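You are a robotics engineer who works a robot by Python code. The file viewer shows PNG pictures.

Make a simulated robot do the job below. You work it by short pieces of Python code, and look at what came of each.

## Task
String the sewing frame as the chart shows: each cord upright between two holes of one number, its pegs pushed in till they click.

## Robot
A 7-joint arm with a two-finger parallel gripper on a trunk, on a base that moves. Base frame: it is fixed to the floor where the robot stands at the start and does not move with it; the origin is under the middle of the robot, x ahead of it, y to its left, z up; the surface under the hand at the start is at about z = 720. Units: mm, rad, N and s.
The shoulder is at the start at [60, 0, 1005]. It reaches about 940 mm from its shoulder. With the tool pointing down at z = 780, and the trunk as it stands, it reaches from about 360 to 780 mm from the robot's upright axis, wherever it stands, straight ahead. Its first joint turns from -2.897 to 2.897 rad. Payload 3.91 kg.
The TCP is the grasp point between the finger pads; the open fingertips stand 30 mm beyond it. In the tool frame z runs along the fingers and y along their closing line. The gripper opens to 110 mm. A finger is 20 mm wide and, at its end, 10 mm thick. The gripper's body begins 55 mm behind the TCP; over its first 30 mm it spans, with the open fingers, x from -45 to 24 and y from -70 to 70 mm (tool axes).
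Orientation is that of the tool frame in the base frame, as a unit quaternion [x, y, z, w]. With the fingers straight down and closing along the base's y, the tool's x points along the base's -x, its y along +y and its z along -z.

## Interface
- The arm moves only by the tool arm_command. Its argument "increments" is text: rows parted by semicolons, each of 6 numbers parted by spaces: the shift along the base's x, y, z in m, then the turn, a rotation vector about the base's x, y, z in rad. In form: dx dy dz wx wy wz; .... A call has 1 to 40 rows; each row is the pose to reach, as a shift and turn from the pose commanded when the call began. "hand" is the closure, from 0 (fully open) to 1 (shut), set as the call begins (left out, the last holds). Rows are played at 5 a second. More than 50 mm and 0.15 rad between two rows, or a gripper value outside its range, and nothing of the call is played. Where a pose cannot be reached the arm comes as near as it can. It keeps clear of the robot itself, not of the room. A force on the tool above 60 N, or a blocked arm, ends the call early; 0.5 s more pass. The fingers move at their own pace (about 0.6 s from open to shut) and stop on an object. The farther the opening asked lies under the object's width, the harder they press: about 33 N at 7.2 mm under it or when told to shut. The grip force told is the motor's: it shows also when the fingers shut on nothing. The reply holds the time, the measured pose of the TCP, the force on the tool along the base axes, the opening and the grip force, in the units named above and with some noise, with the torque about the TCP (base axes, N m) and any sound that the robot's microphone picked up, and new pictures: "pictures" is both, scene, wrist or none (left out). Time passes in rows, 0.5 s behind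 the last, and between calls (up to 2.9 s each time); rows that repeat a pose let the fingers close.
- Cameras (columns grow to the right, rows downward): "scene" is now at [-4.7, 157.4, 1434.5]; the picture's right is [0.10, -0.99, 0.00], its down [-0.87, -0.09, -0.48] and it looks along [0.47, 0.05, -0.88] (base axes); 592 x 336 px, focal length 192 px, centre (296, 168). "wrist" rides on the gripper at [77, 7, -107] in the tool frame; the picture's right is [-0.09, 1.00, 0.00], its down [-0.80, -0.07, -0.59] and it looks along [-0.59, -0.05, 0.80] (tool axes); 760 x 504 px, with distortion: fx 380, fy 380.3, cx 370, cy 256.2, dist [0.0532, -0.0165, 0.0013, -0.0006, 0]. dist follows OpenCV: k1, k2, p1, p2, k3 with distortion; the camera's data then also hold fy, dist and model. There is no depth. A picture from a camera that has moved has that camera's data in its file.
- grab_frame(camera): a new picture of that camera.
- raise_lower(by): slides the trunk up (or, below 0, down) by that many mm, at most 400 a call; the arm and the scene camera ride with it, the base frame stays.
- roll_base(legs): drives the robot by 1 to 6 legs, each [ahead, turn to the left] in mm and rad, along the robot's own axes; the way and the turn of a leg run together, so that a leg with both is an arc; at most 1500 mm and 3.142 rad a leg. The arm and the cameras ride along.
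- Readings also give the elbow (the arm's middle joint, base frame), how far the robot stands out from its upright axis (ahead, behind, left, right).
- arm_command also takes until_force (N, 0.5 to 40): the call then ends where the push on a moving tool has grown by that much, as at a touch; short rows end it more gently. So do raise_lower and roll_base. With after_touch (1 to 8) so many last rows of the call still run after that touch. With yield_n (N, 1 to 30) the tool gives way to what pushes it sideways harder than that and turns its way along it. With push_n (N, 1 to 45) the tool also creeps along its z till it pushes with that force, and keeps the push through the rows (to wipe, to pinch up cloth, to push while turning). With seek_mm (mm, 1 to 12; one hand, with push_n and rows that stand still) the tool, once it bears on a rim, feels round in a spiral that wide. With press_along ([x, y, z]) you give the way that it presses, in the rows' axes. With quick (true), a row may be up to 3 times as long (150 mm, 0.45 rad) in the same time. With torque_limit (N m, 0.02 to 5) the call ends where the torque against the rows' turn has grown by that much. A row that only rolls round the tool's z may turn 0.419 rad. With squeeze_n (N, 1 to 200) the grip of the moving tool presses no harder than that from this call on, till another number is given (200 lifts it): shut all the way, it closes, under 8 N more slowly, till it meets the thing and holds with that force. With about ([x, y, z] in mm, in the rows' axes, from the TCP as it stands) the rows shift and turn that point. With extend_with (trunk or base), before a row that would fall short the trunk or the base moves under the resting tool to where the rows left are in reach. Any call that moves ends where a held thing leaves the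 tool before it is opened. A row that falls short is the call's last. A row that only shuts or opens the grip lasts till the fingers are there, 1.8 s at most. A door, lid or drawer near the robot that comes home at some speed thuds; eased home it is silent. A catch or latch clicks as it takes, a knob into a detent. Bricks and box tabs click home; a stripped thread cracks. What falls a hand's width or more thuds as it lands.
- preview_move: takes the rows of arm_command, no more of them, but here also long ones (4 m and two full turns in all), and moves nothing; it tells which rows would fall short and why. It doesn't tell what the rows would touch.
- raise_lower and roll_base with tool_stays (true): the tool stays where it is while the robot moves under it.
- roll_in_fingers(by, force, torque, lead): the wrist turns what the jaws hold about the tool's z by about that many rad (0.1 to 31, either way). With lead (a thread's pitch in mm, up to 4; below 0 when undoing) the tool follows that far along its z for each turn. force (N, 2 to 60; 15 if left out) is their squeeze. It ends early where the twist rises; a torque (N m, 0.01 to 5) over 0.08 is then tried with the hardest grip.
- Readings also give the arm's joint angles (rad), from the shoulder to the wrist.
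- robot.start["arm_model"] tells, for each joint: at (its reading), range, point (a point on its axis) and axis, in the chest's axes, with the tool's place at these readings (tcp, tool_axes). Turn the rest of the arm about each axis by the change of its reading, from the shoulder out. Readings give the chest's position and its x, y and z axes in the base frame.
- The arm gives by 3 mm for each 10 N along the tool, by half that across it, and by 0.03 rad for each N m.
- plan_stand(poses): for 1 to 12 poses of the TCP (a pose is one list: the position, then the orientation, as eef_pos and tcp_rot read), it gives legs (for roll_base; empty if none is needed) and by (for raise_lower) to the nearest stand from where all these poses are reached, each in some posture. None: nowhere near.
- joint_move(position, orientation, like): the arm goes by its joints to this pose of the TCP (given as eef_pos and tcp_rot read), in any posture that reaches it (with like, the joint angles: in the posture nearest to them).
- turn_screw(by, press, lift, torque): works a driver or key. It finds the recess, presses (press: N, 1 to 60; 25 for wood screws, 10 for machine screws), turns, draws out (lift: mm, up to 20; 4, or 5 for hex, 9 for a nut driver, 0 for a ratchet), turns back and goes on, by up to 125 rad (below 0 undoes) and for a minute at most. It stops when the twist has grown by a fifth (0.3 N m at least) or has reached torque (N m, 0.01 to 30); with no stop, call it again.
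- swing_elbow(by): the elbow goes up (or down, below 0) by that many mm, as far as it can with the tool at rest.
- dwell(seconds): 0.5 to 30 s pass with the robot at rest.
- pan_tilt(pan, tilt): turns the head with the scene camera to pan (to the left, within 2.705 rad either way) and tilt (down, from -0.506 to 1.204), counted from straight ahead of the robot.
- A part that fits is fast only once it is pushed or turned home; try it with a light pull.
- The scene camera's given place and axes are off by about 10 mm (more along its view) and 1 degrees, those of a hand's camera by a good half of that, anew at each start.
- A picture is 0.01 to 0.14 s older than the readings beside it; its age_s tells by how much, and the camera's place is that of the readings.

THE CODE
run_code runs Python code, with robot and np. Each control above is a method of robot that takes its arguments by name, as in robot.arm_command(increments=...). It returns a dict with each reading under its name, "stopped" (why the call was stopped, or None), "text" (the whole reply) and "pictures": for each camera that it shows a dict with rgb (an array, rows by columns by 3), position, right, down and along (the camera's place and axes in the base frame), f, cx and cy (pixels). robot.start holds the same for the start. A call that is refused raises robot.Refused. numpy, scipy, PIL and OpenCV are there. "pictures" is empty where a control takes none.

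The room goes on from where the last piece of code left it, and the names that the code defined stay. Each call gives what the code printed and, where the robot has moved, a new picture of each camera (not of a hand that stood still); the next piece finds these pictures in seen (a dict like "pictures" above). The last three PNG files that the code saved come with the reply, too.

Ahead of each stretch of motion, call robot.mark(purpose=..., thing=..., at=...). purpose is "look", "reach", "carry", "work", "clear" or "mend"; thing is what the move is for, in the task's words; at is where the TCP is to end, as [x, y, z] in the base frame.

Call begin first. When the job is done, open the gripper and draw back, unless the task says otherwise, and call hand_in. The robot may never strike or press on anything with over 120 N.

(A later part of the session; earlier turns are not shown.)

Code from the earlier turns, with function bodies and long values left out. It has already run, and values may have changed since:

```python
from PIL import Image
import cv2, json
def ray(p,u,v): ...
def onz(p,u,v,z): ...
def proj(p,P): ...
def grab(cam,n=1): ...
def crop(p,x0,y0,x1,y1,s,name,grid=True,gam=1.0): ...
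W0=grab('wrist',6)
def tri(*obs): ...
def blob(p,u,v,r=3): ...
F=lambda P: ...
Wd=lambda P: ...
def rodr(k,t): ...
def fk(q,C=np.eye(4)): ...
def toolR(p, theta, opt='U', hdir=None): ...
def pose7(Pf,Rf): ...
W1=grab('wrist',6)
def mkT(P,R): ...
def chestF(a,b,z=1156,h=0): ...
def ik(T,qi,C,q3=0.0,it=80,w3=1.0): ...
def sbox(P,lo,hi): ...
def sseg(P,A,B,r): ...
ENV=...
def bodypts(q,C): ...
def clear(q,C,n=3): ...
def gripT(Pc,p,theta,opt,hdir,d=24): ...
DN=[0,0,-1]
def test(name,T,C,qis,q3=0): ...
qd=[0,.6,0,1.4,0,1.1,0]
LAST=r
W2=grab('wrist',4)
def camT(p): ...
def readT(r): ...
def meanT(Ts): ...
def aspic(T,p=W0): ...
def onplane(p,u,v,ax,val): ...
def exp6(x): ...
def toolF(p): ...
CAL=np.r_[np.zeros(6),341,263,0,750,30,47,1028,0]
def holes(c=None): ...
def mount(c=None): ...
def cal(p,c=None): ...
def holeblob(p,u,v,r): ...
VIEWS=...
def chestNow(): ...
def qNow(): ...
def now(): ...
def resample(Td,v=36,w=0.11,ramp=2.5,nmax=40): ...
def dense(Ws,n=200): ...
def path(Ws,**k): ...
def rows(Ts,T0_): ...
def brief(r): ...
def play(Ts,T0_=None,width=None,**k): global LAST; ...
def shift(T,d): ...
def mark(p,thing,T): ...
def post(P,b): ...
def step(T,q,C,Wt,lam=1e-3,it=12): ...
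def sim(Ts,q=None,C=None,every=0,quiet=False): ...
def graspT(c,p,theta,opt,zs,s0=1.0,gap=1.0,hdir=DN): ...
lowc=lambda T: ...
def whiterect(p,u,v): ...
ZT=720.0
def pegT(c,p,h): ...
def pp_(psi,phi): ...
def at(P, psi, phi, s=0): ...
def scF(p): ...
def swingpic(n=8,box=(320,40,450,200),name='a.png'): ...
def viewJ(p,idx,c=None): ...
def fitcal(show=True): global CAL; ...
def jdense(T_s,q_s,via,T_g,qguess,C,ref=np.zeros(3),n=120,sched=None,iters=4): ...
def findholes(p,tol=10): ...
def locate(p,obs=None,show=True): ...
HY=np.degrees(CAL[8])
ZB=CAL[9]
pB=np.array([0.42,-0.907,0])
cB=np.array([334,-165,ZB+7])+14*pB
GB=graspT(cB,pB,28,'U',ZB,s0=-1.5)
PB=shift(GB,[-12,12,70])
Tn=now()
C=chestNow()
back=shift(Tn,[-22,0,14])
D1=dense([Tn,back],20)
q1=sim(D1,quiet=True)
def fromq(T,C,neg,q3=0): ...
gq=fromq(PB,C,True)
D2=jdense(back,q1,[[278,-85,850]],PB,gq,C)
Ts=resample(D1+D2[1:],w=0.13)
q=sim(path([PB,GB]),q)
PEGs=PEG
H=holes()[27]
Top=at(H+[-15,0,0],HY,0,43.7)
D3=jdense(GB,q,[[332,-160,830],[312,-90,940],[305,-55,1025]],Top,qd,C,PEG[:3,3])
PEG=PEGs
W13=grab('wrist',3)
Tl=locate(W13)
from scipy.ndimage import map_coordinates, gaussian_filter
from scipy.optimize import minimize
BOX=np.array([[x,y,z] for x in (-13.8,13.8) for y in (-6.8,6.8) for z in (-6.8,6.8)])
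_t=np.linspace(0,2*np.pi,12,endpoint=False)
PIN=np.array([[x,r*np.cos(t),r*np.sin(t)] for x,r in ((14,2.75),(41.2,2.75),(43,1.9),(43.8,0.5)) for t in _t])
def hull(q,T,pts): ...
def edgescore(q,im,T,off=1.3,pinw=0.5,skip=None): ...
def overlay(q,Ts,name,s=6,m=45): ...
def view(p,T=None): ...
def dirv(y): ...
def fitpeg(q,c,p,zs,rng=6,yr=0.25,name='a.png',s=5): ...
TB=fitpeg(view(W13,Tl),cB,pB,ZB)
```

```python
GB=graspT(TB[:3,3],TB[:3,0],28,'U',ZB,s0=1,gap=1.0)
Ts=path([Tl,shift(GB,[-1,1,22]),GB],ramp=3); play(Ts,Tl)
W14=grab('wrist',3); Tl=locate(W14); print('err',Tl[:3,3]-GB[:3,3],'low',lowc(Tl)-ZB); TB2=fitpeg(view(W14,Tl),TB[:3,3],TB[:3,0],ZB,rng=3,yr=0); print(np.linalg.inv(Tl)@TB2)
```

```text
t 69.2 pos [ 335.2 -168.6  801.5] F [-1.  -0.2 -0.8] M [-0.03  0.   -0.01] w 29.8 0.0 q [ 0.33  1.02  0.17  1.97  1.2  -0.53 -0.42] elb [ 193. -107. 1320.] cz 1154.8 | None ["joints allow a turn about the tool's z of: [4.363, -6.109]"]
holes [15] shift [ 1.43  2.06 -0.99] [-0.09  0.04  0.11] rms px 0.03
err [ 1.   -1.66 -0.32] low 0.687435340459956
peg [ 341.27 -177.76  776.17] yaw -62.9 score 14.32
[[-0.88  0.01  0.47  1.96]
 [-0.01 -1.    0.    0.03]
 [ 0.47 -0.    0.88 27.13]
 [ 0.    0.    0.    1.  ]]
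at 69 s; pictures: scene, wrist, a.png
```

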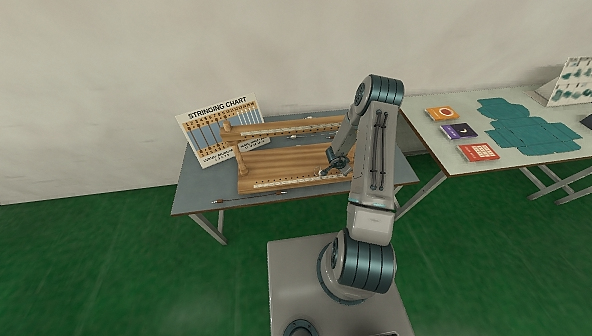

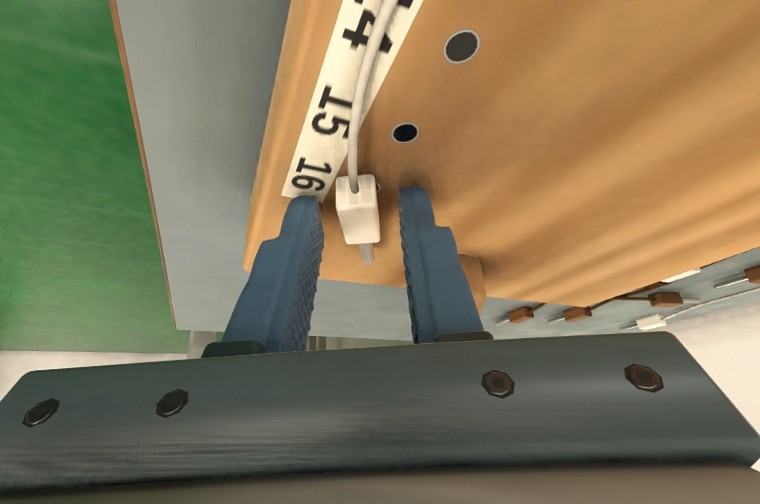

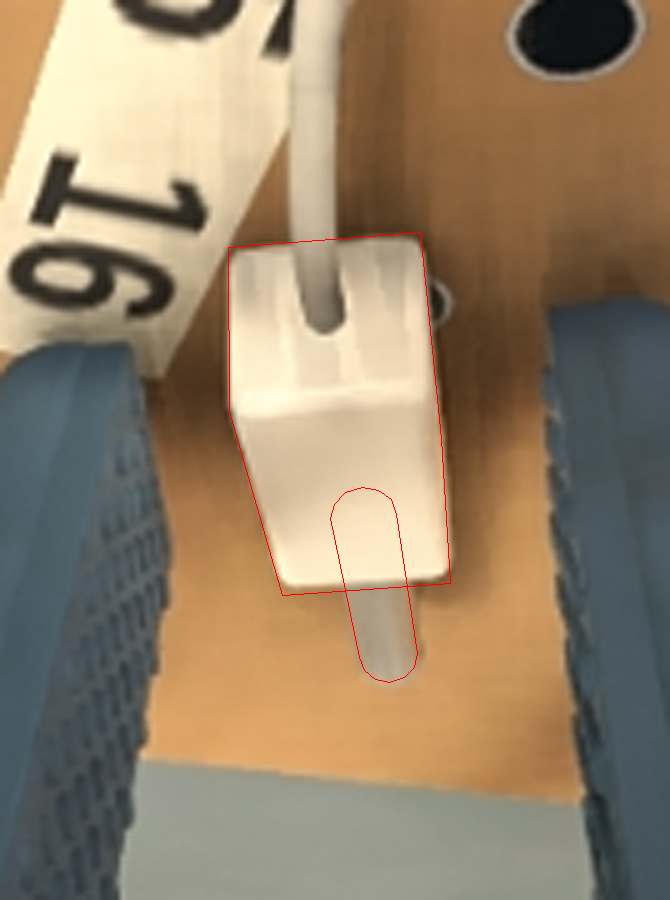

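```python
PEG=np.linalg.inv(Tl)@TB2; PEG[1,3]=0.2; PEG[:3,:3]=pegT([0,0,0],PEG[:3,0]*[1,0,1],PEG[:3,2]*[1,0,1])[:3,:3]
H=holes()[27]; C=chestNow(); mark('carry','white cord, upper peg to hole 12',at(H,HY,0,14))
Mid=at([326,-53,990],HY,0,0); lift=shift(Tl,[-1,1,12])
D=dense([Tl,lift],10)+jdense(lift,qNow(),[[332,-150,850],[322,-85,935]],Mid,qd,C,PEG[:3,3])[1:]; Ts=resample(D,v=32); sim(Ts)
play([Tl]*4+Ts,Tl,width=0)
W15=grab('wrist',3); S15=grab('scene',4); crop(S15,270,100,390,200,10,'a.png')
```

```text
rows 22 end q [ 0.33  0.38  0.2   2.33 -0.31 -0.04  0.13] max dq 0.2 err 0.0 lim 0.24 ['hand-bar 37@13', 'wrist-bar 42@0', 'fore-bar 47@0', 'flange-bar 56@0', 'hand-postR 58@6']
t 74.9 pos [ 313.9  -52.2 1016.3] F [-0.2 -0.4  0. ] M [-0.03 -0.03 -0.04] w 12.9 33.6 q [ 0.37  0.37  0.24  2.33  0.06 -0.04 -0.24] elb [  31.  -53. 1495.] cz 1154.8 | None ["joints allow a turn about the tool's z of: [4.712, -4.363]"]
at 75 s; pictures: scene, wrist, a.png
```

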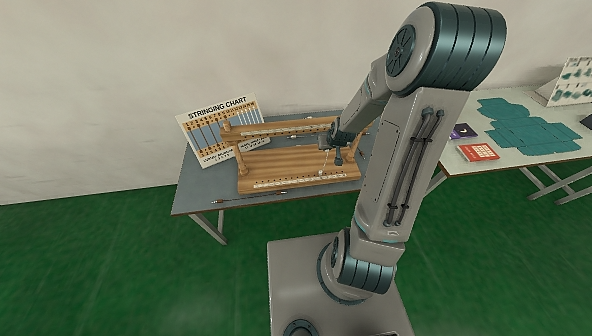

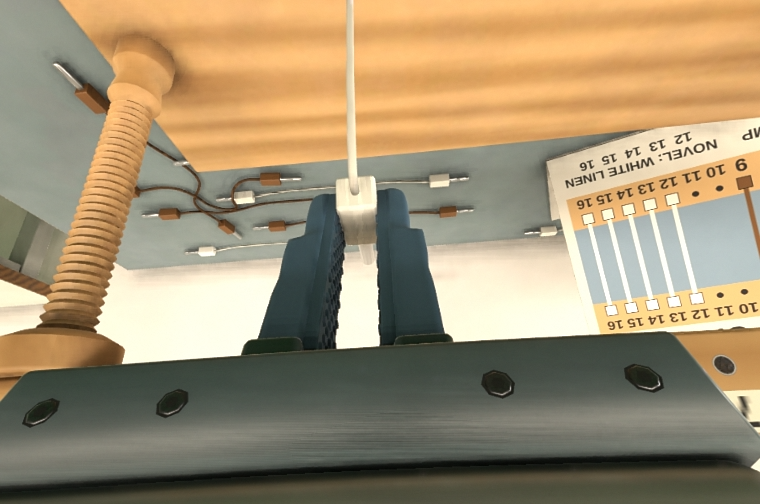

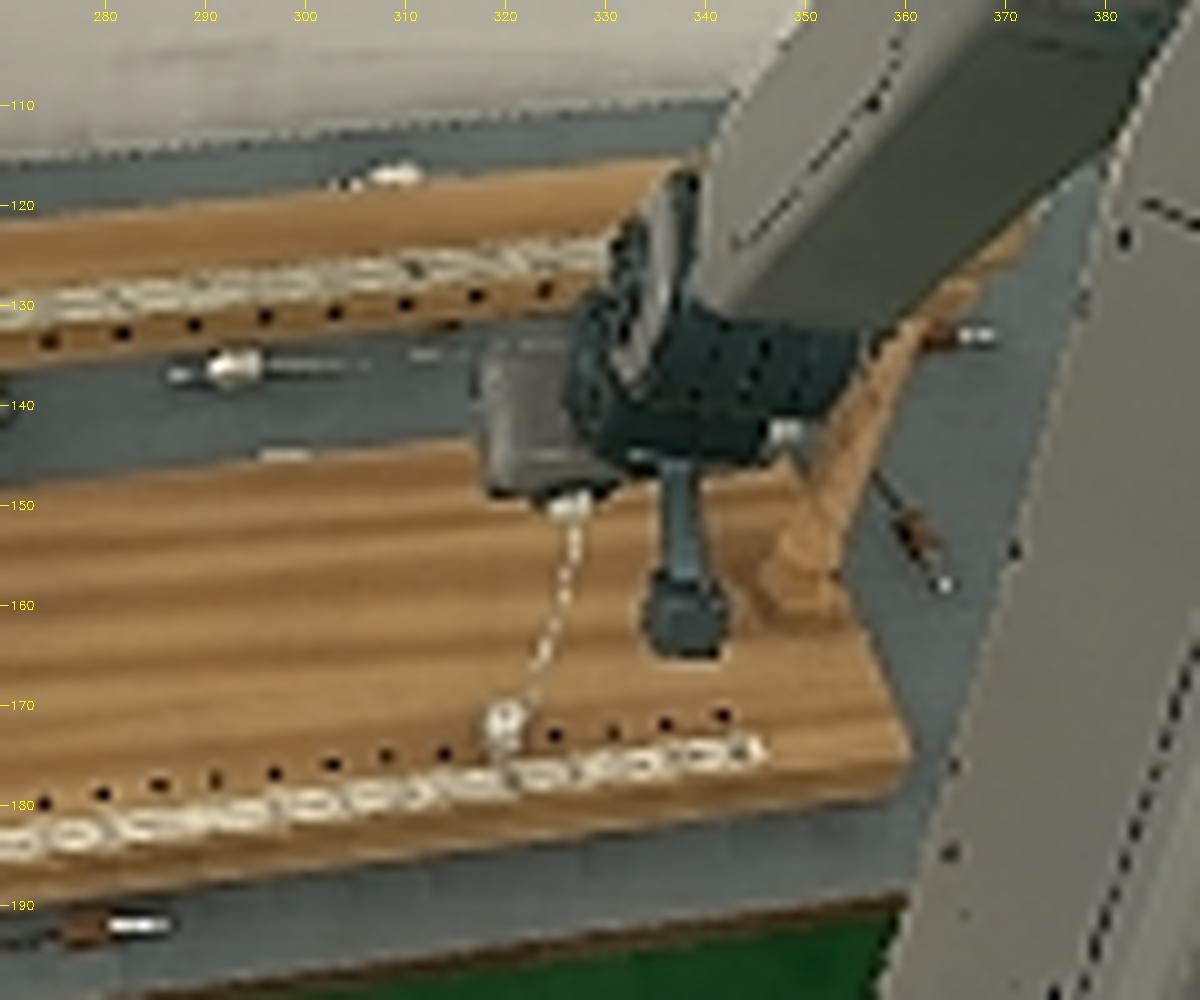

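```python
Tn=now(); Hov=at(H+[-12,0,0],HY,0,43.7); Ts=path([Tn,Hov],v=20,ramp=3); sim(Ts); play(Ts,Tn)
W16=grab('wrist',3); Tl=locate(W16); q=view(W16,Tl); overlay(q,[Tl@PEG],'a.png',6,70)
print('tip-hole',(Tl@PEG@np.array([43.7,0,0,1]))[:3]-H,(Tl@PEG)[:3,0])
```

```text
rows 5 end q [ 0.38  0.26  0.26  2.28  0.07  0.13 -0.23] max dq 0.06 err 0.0 lim 0.24 ['hand-bar 61@0', 'flange-bar 88@0', 'hand-postR 117@0', 'cam-bar 151@0', 'wrist-bar 151@0']
t 76.4 pos [ 323.   -52.8 1067.5] F [ 1.1 -0.2 -0.1] M [-0.    0.01  0.01] w 12.9 32.4 q [ 0.39  0.26  0.27  2.27  0.07  0.13 -0.23] elb [  -7.  -40. 1510.] cz 1154.8 | None ["joints allow a turn about the tool's z of: [4.363, -4.014]"]
holes [7, 8, 9, 10, 14, 15, 16] shift [-0.44 -0.3  -0.34] [1.59 0.12 1.53] rms px 0.06
tip-hole [-11.62  -1.23  -1.74] [ 1.    0.02 -0.  ]
at 77 s; pictures: scene, wrist, a.png
```

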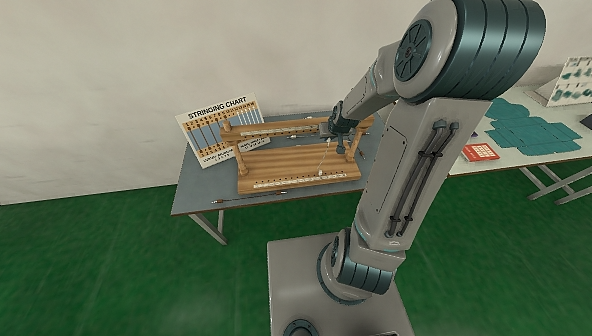

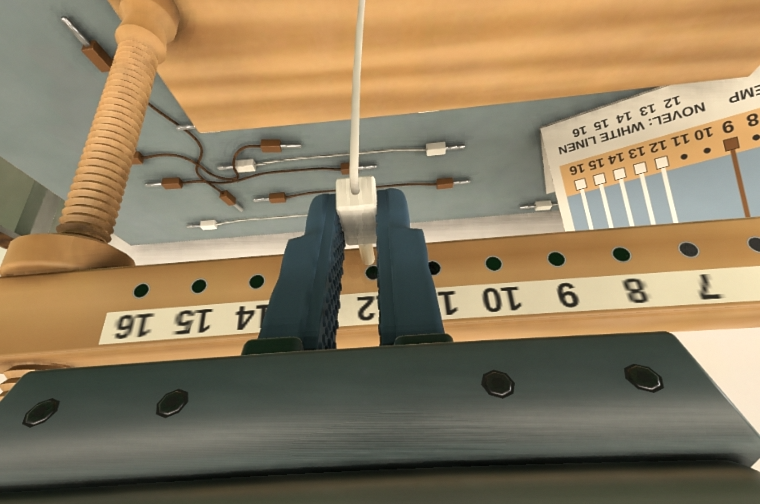

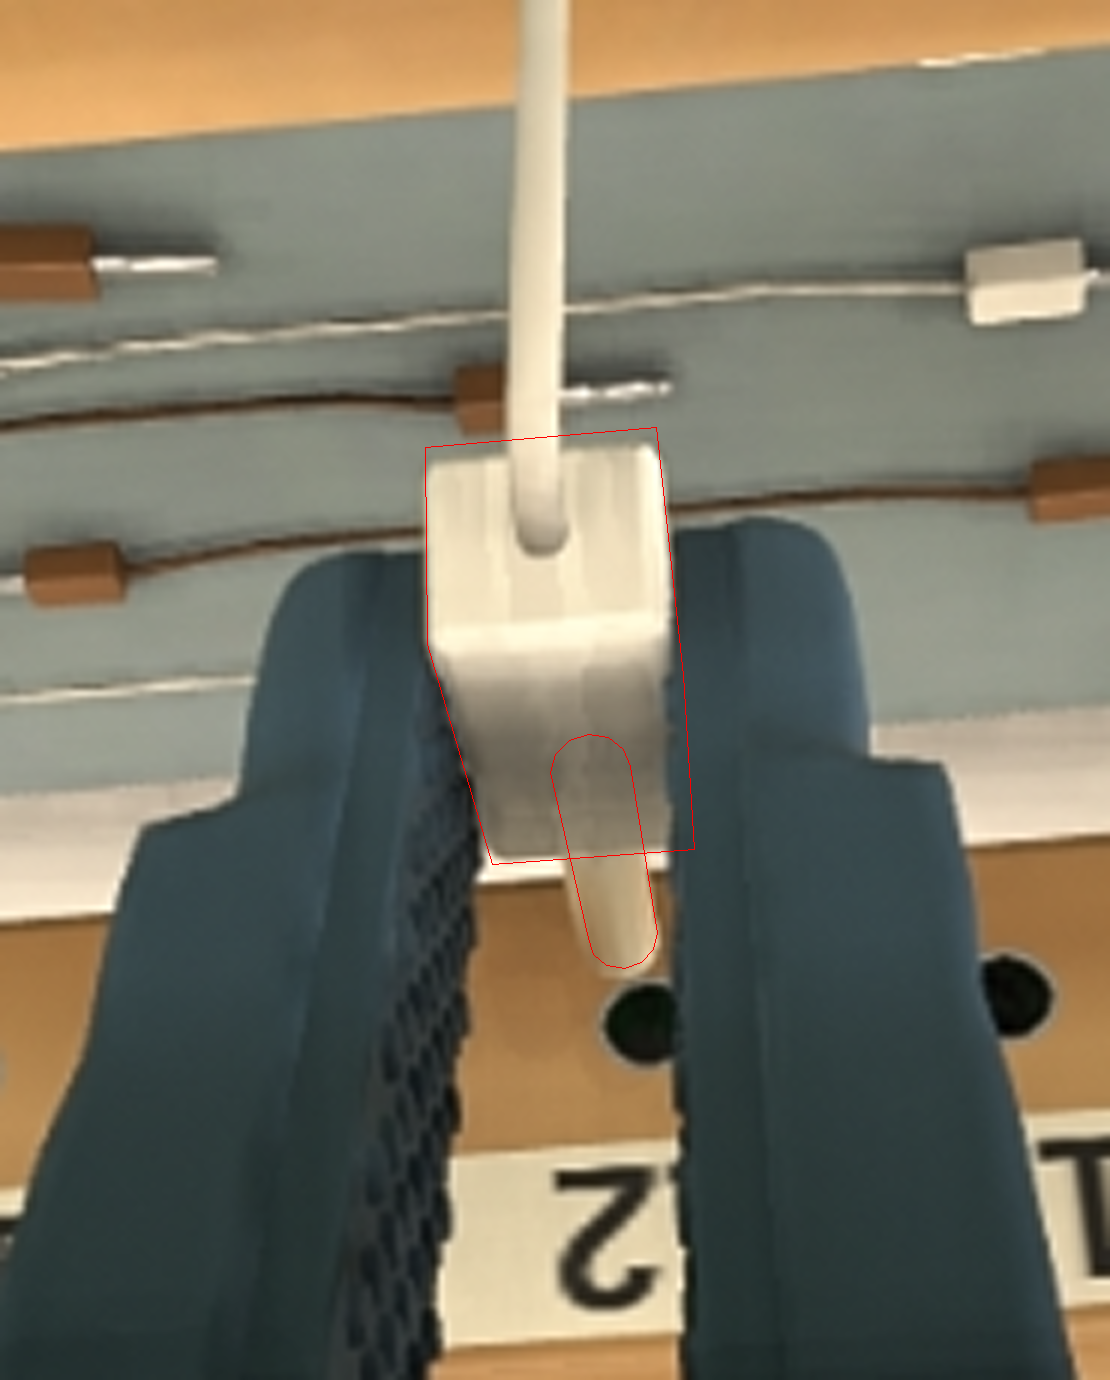

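```python
def fithand(p,name='a.png'):
    global PEG
    q=aspic(mount()); q['rgb']=p['rgb']; f=p['rgb'].astype(float); im=[gaussian_filter(f[:,:,k],0.7) for k in range(3)]
    cam=np.linalg.inv(PEG)@mount()[:,3]; side=abs(cam[2])>1.5*abs(cam[0])
    mk=(lambda x:PEG@exp6([x[0],x[1],0,0,0,0])) if side else (lambda x:PEG@exp6([0,x[1],x[0],0,0,0]))
    G=[(i,j) for i in np.arange(-2.4,2.5,.3) for j in np.arange(-.9,1,.3)]; sc=[edgescore(q,im,mk(x),pinw=1.0) for x in G]; x=G[int(np.argmax(sc))]
    print('in hand',np.round(x,2),'along' if side else 'across',round(max(sc),2)); PEG=mk(x); overlay(q,[PEG],name,5,30)
VIEWS.append((W16,findholes(W16))); fithand(W16)
def tiperr(T,H): return (T@PEG@np.array([43.7,0,0,1]))[:3]-H
print(tiperr(Tl,H)); ea=dirv(CAL[8])
mark('work','white cord, upper peg into hole 12',at(H,HY,0,14))
play([at(H+ea*d,HY,0,43.7) for d in (-9,-5.5,-2,2,6,10,14)],Tl,until_force=6)
W17=grab('wrist',2); Tl=locate(W17); print(tiperr(Tl,H))
```

```text
in hand [-1.2 -0. ] across 17.75
[-11.62  -1.23  -0.54]
t 78.5 pos [ 336.   -50.8 1067.2] F [-2.5 -0.1  2.2] M [ 0.   -0.04 -0.02] w 12.9 32.9 q [ 0.33  0.28  0.22  2.23  0.04  0.14 -0.2 ] elb [   3.  -37. 1510.] cz 1154.7 | stopped in row 6: the force on the tool changed by as much as was asked; the commanded pose now lies on the row's line, as far along as the tool got ["joints allow a turn about the tool's z of: [4.363, -4.014]", "stopped in row 6: the force on the tool changed by as much as was asked; the commanded pose now lies on the row's line, as far along as the tool got"]
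holes [7, 8, 9, 10, 14, 15, 16] shift [-0.19 -0.04  0.73] [ 0.68 -0.13 -0.17] rms px 0.02
[ 0.93 -0.17 -0.15]
at 79 s; pictures: scene, wrist, a.png
```

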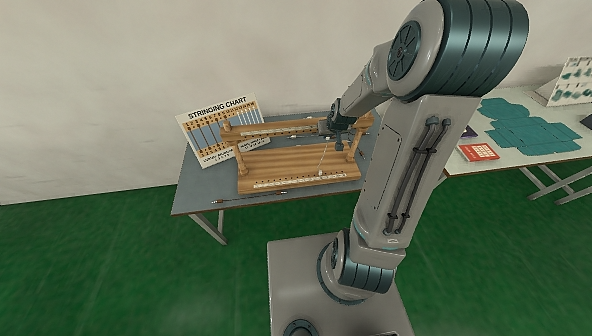

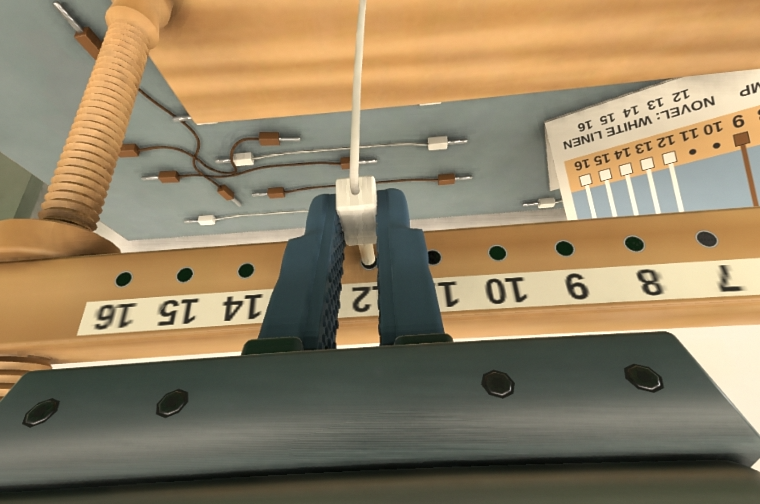

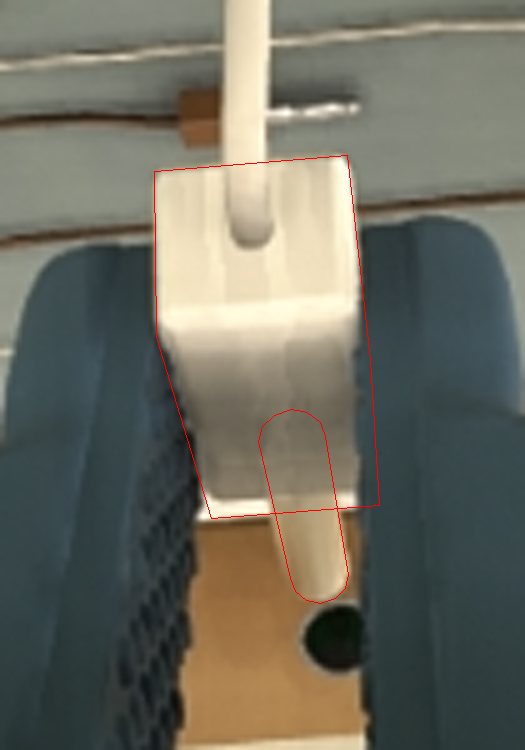

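```python
q=view(W17,Tl); a=cv2.resize(W17['rgb'][225:285,340:400],None,fx=16,fy=16,interpolation=cv2.INTER_CUBIC).copy()
t=np.linspace(0,2*np.pi,30)
for h,c in ((proj(q,H+3.6*np.c_[0*t,np.cos(t),np.sin(t)]),(0,255,0)),(hull(q,Tl@PEG,PIN),(255,0,0))): cv2.polylines(a,[((h-[340,225]+.5)*16).astype(np.int32)],True,c,1)
Image.fromarray(a).save('a.png')
```

```text
at 79 s; pictures: a.png
```

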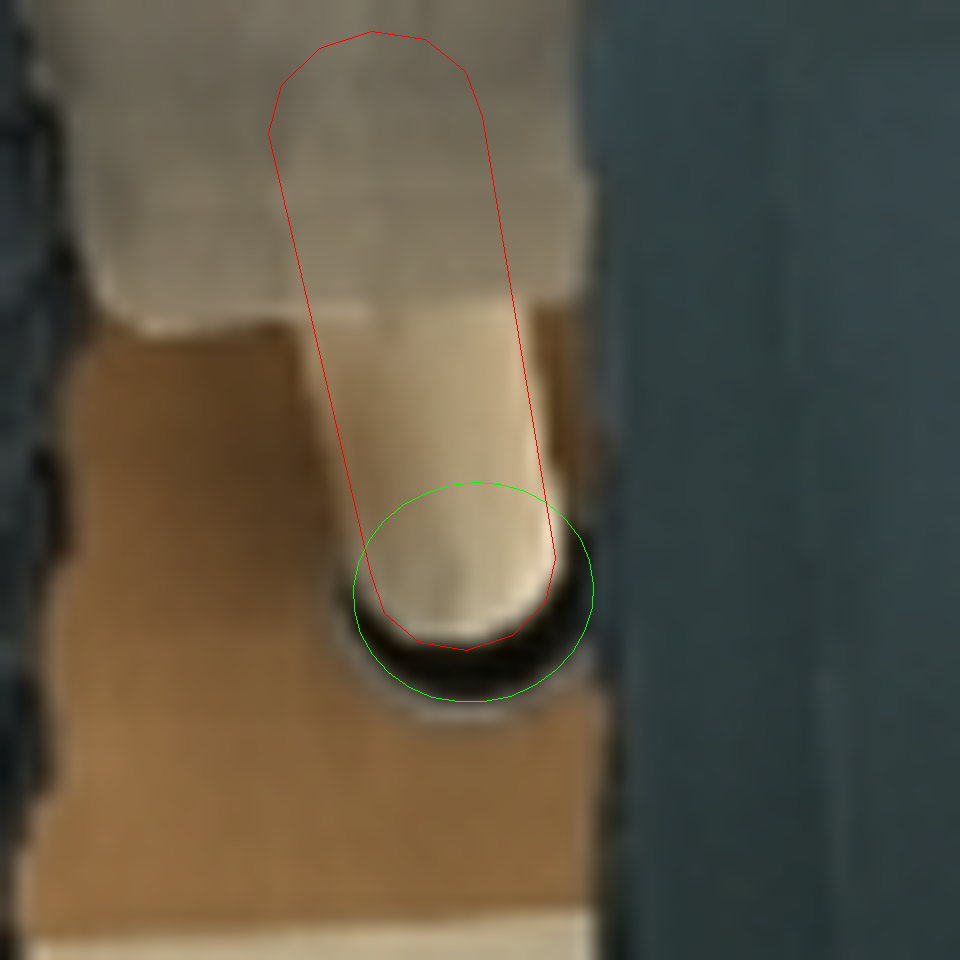

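```python
play([shift(Tl,ea*d+[0,0.2,1.1]) for d in (0.3,2,5,8,11,14)],Tl,until_force=7)
W17=grab('wrist',2); Tl=locate(W17); print(tiperr(Tl,H))
```

```text
t 80.2 pos [ 348.5  -51.7 1069.9] F [-2.3  0.8  0.3] M [ 0.05 -0.03  0.07] w 12.9 32.3 q [ 0.31  0.31  0.2   2.19  0.04  0.17 -0.19] elb [  10.  -38. 1507.] cz 1154.8 | None ["joints allow a turn about the tool's z of: [4.189, -4.014]"]
holes [7, 8, 9, 10, 14, 15, 16] shift [-0.67  0.64 -1.29] [0.47 0.25 0.16] rms px 0.03
[13.73  0.47  1.25]
at 80 s; pictures: scene, wrist
```

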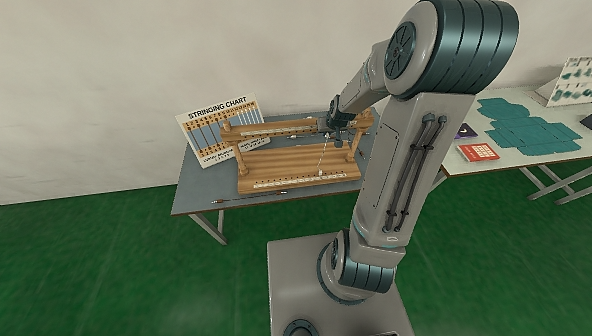

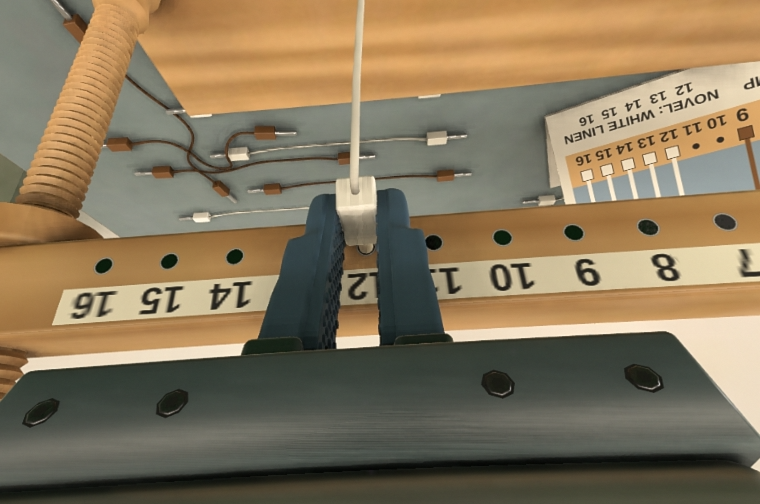

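```python
play([shift(Tl,ea*d) for d in (3.5,7,10.5,13.5,16,18,19.5)],Tl,until_force=28)
W17=grab('wrist',2); Tl=locate(W17); print(tiperr(Tl,H)); crop(W17,280,150,440,290,6,'a.png')
```

```text
t 81.9 pos [ 364.1  -49.8 1069.7] F [-10.9   0.9   0.1] M [0.08 0.06 0.02] w 12.9 33.4 q [ 0.28  0.34  0.18  2.13  0.03  0.2  -0.18] elb [  22.  -40. 1500.] cz 1154.6 | None ["joints allow a turn about the tool's z of: [4.189, -4.014]", 'heard: snap']
holes [8, 9, 10, 11, 14, 15, 16] shift [-0.75 -0.07 -0.36] [ 0.86  0.11 -0.23] rms px 0.03
[29.17  0.75  1.19]
at 82 s; pictures: scene, wrist, a.png
```

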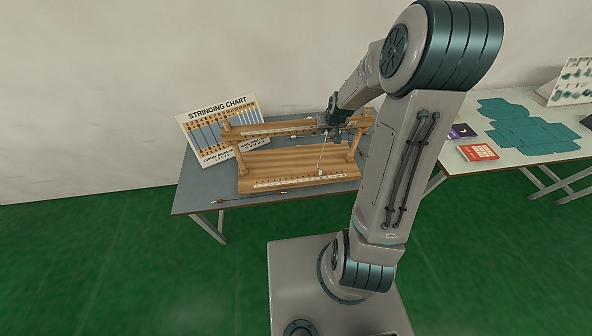

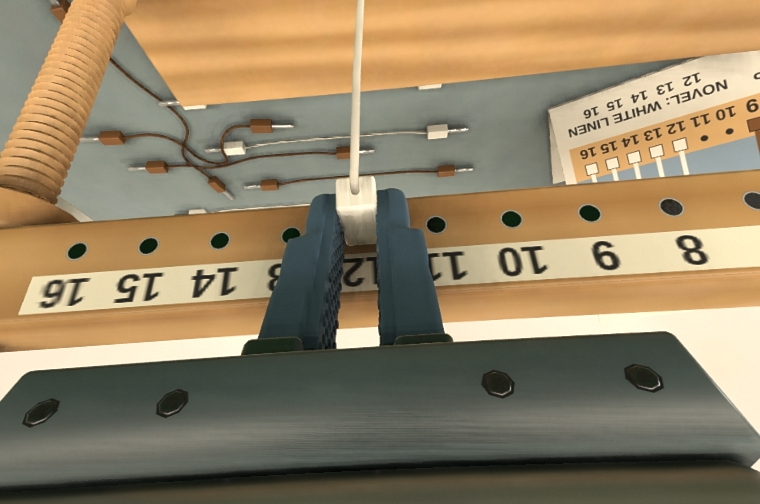

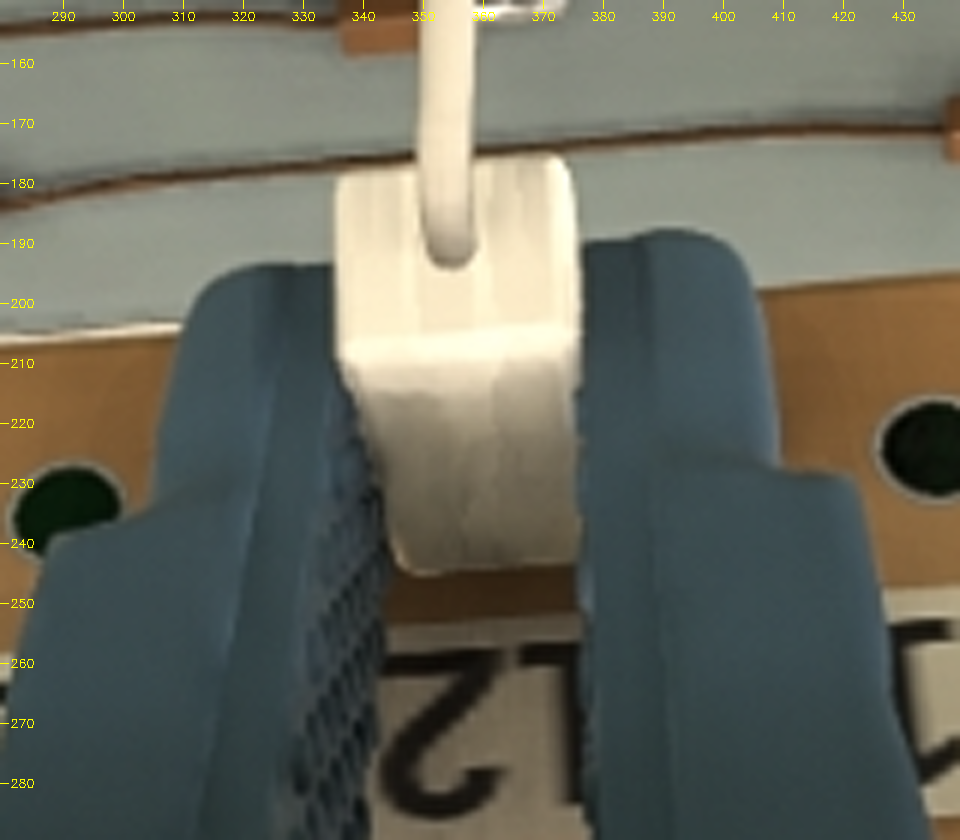

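```python
Tn=now(); play([shift(Tn,-ea*d) for d in (3,5.5,5.5)],Tn)
W18=grab('wrist',2); print(tiperr(locate(W18),H))
fitcal()
def topmap(pics,name='a.png',box=(400,930,-520,420),s=1.6,z=ZT+5,save=True):
    a0,a1,b0,b1=box; A,B=np.meshgrid(np.arange(a1,a0,-1/s),np.arange(b1,b0,-1/s),indexing='ij'); outs=[]
    for q in pics:
        P=np.c_[A.ravel(),B.ravel(),np.full(A.size,z)]; D=P-q['position']; c=np.stack([D@q['right'],D@q['down'],D@q['along']],1); x,y=c[:,0]/c[:,2],c[:,1]/c[:,2]; r2=x*x+y*y
        k1,k2,p1,p2,_=q.get('dist',np.zeros(5)); f=1+k1*r2+k2*r2*r2; u=q['cx']+q['f']*(x*f+2*p1*x*y+p2*(r2+2*x*x)); v=q['cy']+q.get('fy',q['f'])*(y*f+p1*(r2+2*y*y)+2*p2*x*y); bad=(c[:,2]<1)|(r2>3); u[bad]=-9
        im=cv2.remap(q['rgb'],u.reshape(A.shape).astype(np.float32),v.reshape(A.shape).astype(np.float32),cv2.INTER_CUBIC).copy()
        for b in range((b0//50+1)*50,b1,50): X=int((b1-b)*s); cv2.line(im,(X,0),(X,8),(255,255,0),1); cv2.putText(im,str(b),(X-14,20),0,.4,(255,255,0),1)
        for a in range((a0//50+1)*50,a1,50): Y=int((a1-a)*s); cv2.line(im,(0,Y),(8,Y),(255,255,0),1); cv2.putText(im,str(a),(10,Y+4),0,.4,(255,255,0),1)
        outs.append(im)
    Image.fromarray(np.vstack(outs)).save(name)
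topmap([cal(W16)],'a.png'); topmap([cal(W1)],'b.png')
```

```text
t 82.5 pos [ 364.   -49.7 1069.6] F [-1.3  2.   0.9] M [ 0.02 -0.02  0.05] w 12.9 32.8 q [ 0.29  0.34  0.18  2.14  0.03  0.19 -0.18] elb [  22.  -39. 1500.] cz 1154.3 | None ["joints allow a turn about the tool's z of: [4.189, -4.014]"]
holes [8, 9, 10, 11, 14, 15, 16] shift [-0.72 -0.92 -0.72] [1.59 0.14 1.16] rms px 0.04
[29.14  0.74  1.31]
mount [ 3.89 -2.6   8.58] [-3.79  1.65  2.75] frame [338.79 278.6 ] 0.0179 [ 769.25   29.99   47.46 1043.99   -0.04] rms 0.48
15 [-0.81 -0.52] [0.08 0.18]
6 [ 1.25 -0.43] [0.03 0.15]
7 [-0.94 -0.65] [0.21 0.04]
at 83 s; pictures: scene, wrist, a.png, b.png
```

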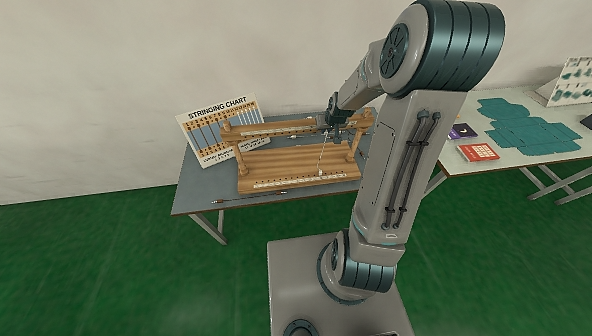

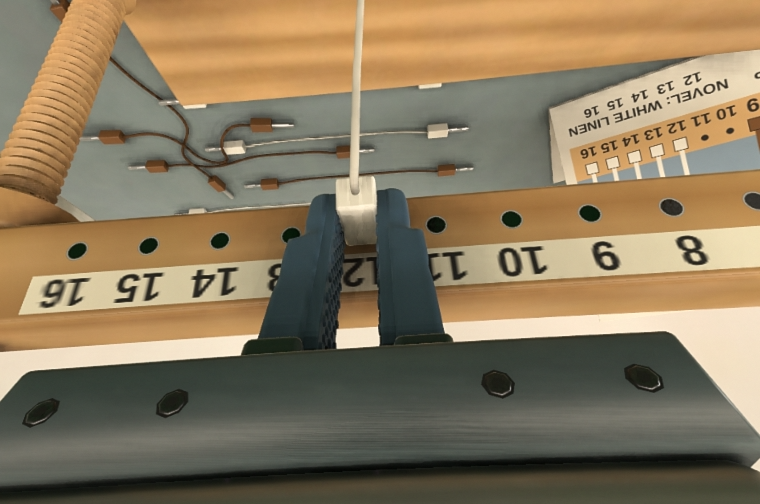

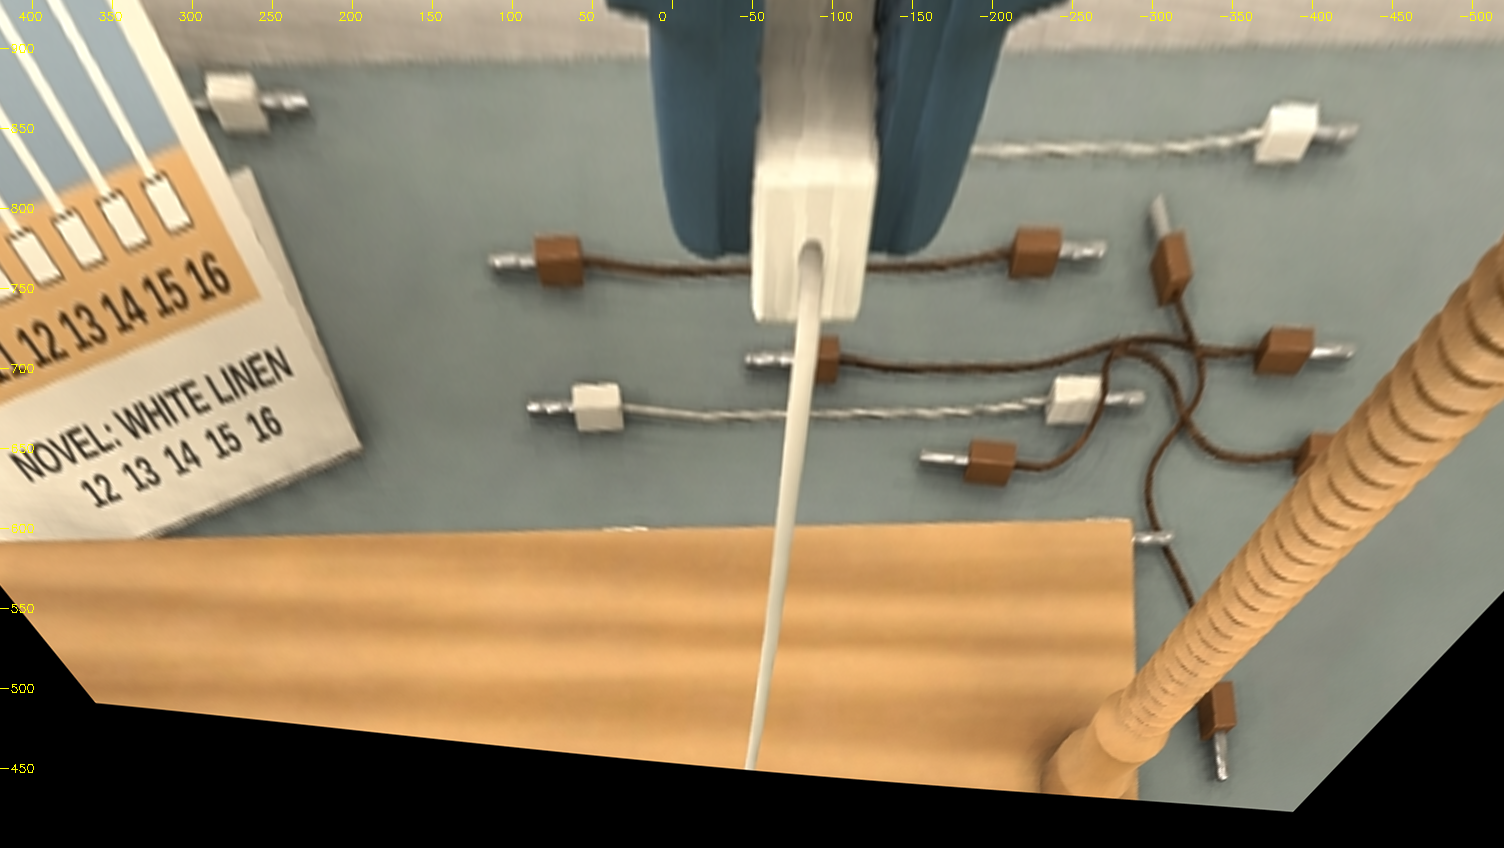

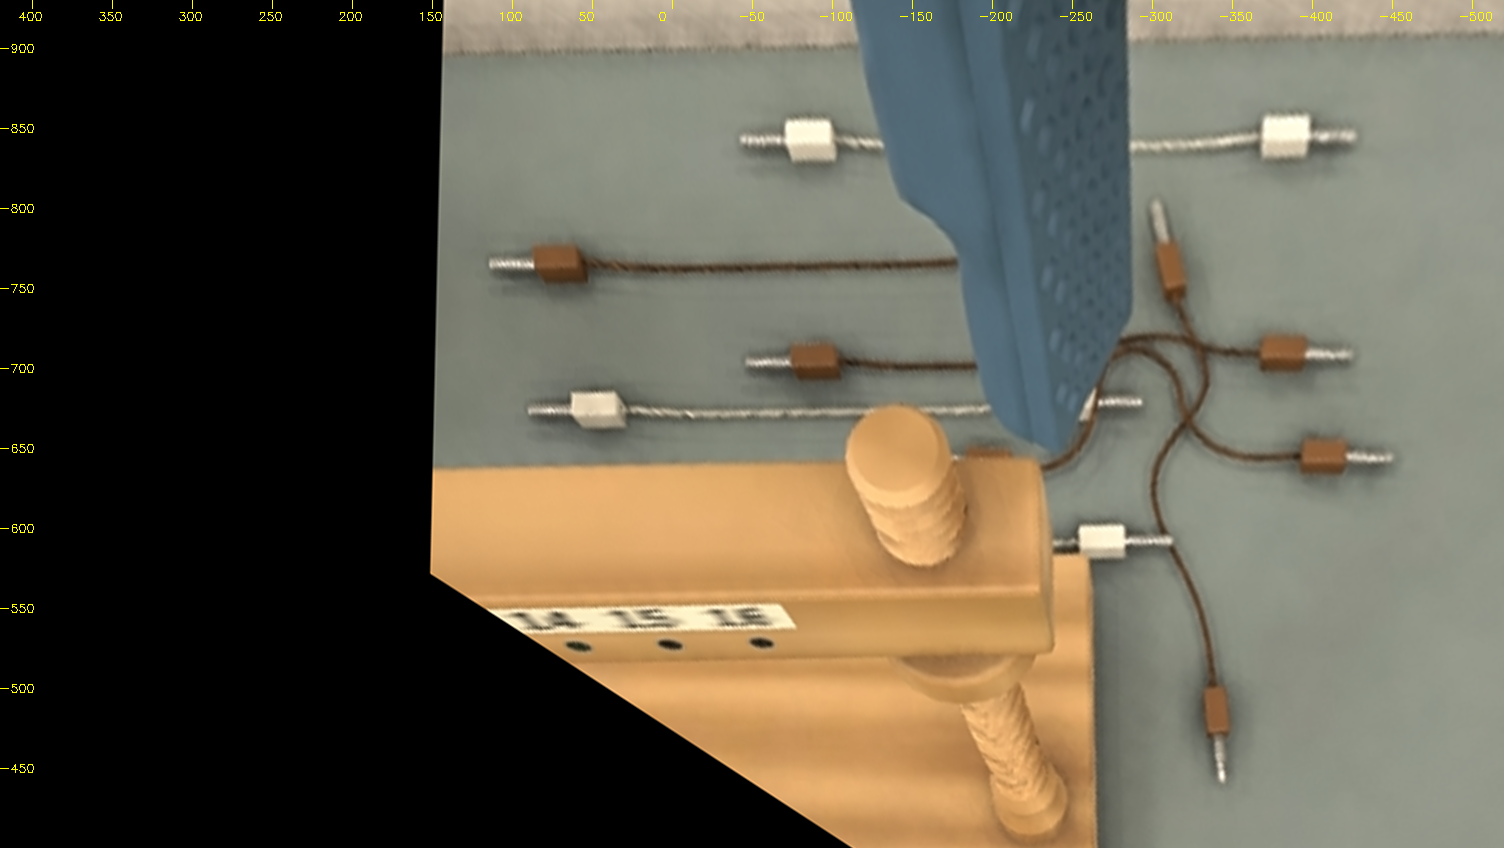

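```python
c1=cal(W1); print('wall-floor',onz(c1,333,232,0),onz(c1,290,258,0)); c0=cal(W0); print(onz(c0,315,263,0),onz(c0,257,296,0))
c16=cal(W16); print('board back',onz(c16,199,133,ZB),onz(c16,500,103.5,ZB),'chart foot',onz(c16,540.5,128,ZT),onz(c16,548,192,ZT))
c2=cal(W2); print('board corners',onz(c2,746,48,ZB),onz(c2,309,101.5,ZB))
ENV['board']=lambda P:sbox(P,[305,-266,720],[558,374,769.5])
STR=[12]
def cords(P):
    Hs=holes(); return np.min([np.minimum(sseg(P,Hs[k-1]+[-4,0,10],Hs[k+15]+[-32,0,0],10),sseg(P,Hs[k+15]+[-28,0,0],Hs[k+15],9)) for k in STR],0)
ENV['cords']=cords
for n,P,p in (('W3',[675,47,727],[0,1,0]),('W2',[590,28,727],[0,1,0]),('B2',[765,72,727],[0,1,0]),('W4',[843,-87,727],[0,1,0])):
    for a0 in (0,40,80,120,160):
        q,e=ik(graspT(P,p,30,'D',ZT),qd,chestF(a0,0,1164)); 
        if e<1: print(n,a0,q.round(2),[c for c in clear(q,chestF(a0,0,1164),8) if c[2] not in('table',)][:3])
```

```text
wall-floor [ 920.27 -914.98    0.  ] [  930.49 -1163.44     0.  ]
[  930.53 -1000.21     0.  ] [  940.17 -1325.44     0.  ]
board back [ 562.17 -260.33  769.17] [554.39 105.63 769.17] chart foot [656.54 198.3  720.  ] [828.61 270.37 720.  ]
board corners [296.57 368.12 769.17] [ 307.59 -266.13  769.17]
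W3 0 [ 0.11  1.41 -0.    1.1   0.73  0.84  0.91] [(45, 'upper', 'bar'), (48, 'hand', 'board'), (57, 'fore', 'bar')]
W3 40 [ 0.12  1.33 -0.    1.31  0.81  0.75  0.77] [(48, 'hand', 'board'), (64, 'upper', 'bar'), (79, 'upper', 'cords')]
W3 80 [ 0.13  1.27 -0.    1.49  0.91  0.68  0.63] [(48, 'hand', 'board'), (72, 'upper', 'bar'), (85, 'upper', 'cords')]
W3 120 [0.14 1.23 0.   1.65 1.03 0.62 0.47] [(48, 'hand', 'board'), (49, 'plate', 'cords'), (71, 'upper', 'bar')]
W3 160 [0.15 1.19 0.   1.79 1.16 0.57 0.3 ] [(9, 'plate', 'cords'), (48, 'hand', 'board'), (61, 'plate', 'bar')]
W2 0 [ 0.17  1.27 -0.    1.5   0.9   0.68  0.61] [(8, 'hand', 'board'), (39, 'fore', 'bar'), (40, 'flange', 'board')]
W2 40 [0.18 1.22 0.   1.65 1.01 0.62 0.46] [(8, 'hand', 'board'), (40, 'flange', 'board'), (59, 'fore', 'bar')]
W2 80 [0.19 1.19 0.   1.79 1.13 0.57 0.28] [(8, 'hand', 'board'), (40, 'flange', 'board'), (78, 'fore', 'bar')]
W2 120 [ 0.21  1.17 -0.    1.92  1.28  0.54  0.09] [(8, 'hand', 'board'), (40, 'flange', 'board'), (49, 'plate', 'cords')]
W2 160 [ 0.23  1.16  0.    2.04  1.44  0.51 -0.12] [(8, 'hand', 'board'), (9, 'plate', 'cords'), (40, 'flange', 'board')]
B2 40 [ 0.07  1.55 -0.    0.75  0.64  0.98  1.1 ] [(-2, 'upper', 'bar'), (22, 'fore', 'bar'), (26, 'upper', 'cords')]
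B2 80 [ 0.07  1.42 -0.    1.05  0.73  0.85  0.96] [(35, 'upper', 'bar'), (59, 'upper', 'cords'), (80, 'hand', 'wall')]
B2 120 [ 0.08  1.34 -0.    1.27  0.82  0.75  0.82] [(49, 'plate', 'cords'), (49, 'upper', 'bar'), (70, 'upper', 'cords')]
B2 160 [ 0.08  1.28 -0.    1.46  0.92  0.67  0.68] [(9, 'plate', 'cords'), (53, 'upper', 'bar'), (61, 'plate', 'bar')]
W4 120 [ 0.3   1.73 -0.    0.34  0.52  1.28  1.06] [(-48, 'upper', 'bar'), (-15, 'upper', 'cords'), (2, 'hand', 'wall')]
W4 160 [ 0.32  1.51 -0.    0.85  0.58  1.04  0.89] [(2, 'hand', 'wall'), (9, 'plate', 'cords'), (10, 'wrist', 'wall')]
at 83 s; pictures: none, as the robot has not moved
```

```python
ENV['wall']=lambda P:910-0.018*P[:,1]-P[:,0]
Tn=now(); play([shift(Tn,-ea*d) for d in (2,3.2,3.2)],Tn)
Tn=now(); G=graspT([675,47,727],[0,1,0],30,'D',ZT); C=chestNow()
out=shift(Tn,-Tn[:3,2]*35); Trav=mkT([375,15,1215],G[:3,:3])
D=dense([shift(Tn,ea*1.5),out],15)+jdense(out,qNow(),[[345,-35,1165]],Trav,qd,C)[1:]; Ts=resample(D,w=0.14); q=sim(Ts)
C2=shift(C,[240,0,0]); Pre=shift(G,[0,-10,75]); sim(path([shift(Trav,[240,0,0]),shift(G,[-5,-25,260]),Pre,G]),q,C2)
```

```text
t 83.2 pos [ 362.6  -50.6 1069.7] F [6.1 2.2 1.7] M [ 0.03 -0.2   0.05] w 12.9 33.4 q [ 0.29  0.33  0.19  2.15  0.03  0.17 -0.18] elb [  21.  -37. 1503.] cz 1154.5 | None ["joints allow a turn about the tool's z of: [4.189, -4.014]"]
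rows 17 end q [0.26 0.39 0.12 1.57 0.49 1.3  1.26] max dq 0.12 err 0.0 lim 0.39 ['hand-bar 66@0', 'hand-cords 67@0', 'flange-bar 80@0', 'flange-cords 80@0', 'hand-postR 108@0']
rows 16 end q [0.22 1.3  0.16 1.35 0.61 0.67 0.88] max dq 0.08 err 0.0 lim 0.72 ['hand-board 48@14', 'hand-table 57@15', 'upper-bar 61@15', 'upper-cords 74@15', 'flange-table 84@15']
at 83 s; pictures: scene, wrist
```

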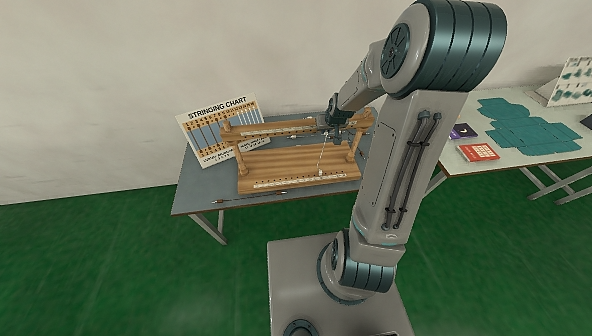

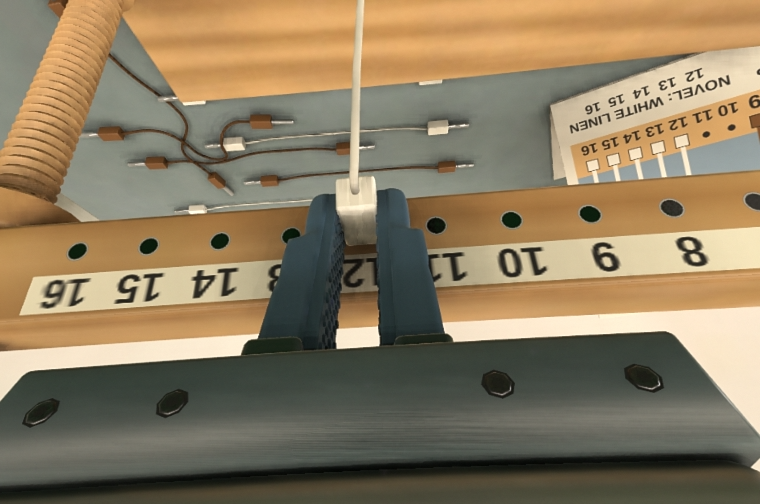

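```python
mark('clear','white cord at 12',Trav)
play([shift(Tn,ea*1.0)]*3+Ts,Tn,width=26)
def roll(legs,**k):
    global LAST
    LAST=robot.roll_base(legs=legs,**k); brief(LAST); C=chestNow(); print('base',C[:3,3],round(np.arctan2(C[1,0],C[0,0]),3))
mark('reach','white cord behind the frame',G)
roll([[240,0]])
W19=grab('wrist',3); S19=grab('scene',4); topmap([cal(W19)],'a.png',box=(400,950,-200,600),s=1.8); crop(S19,150,60,400,220,6,'b.png')
```

```text
t 87.7 pos [ 374.    14.1 1216. ] F [-0.7  0.4 -0.5] M [-0.04 -0.01  0.01] w 25.8 0.0 q [0.22 0.39 0.05 1.58 0.53 1.31 1.24] elb [  39.  -38. 1495.] cz 1155.6 | None ["joints allow a turn about the tool's z of: [1.92, -5.411]"]
t 89.7 pos [ 614.9   13.8 1214.9] F [ 0.3 -0.  -0.1] M [0.   0.01 0.05] w 25.8 0.1 q [0.22 0.39 0.05 1.58 0.53 1.31 1.24] elb [ 283.  -37. 1492.] cz 1154.0 | None []
base [  46.14   -1.26 1154.  ] -0.002
at 90 s; pictures: scene, wrist, a.png, b.png
```

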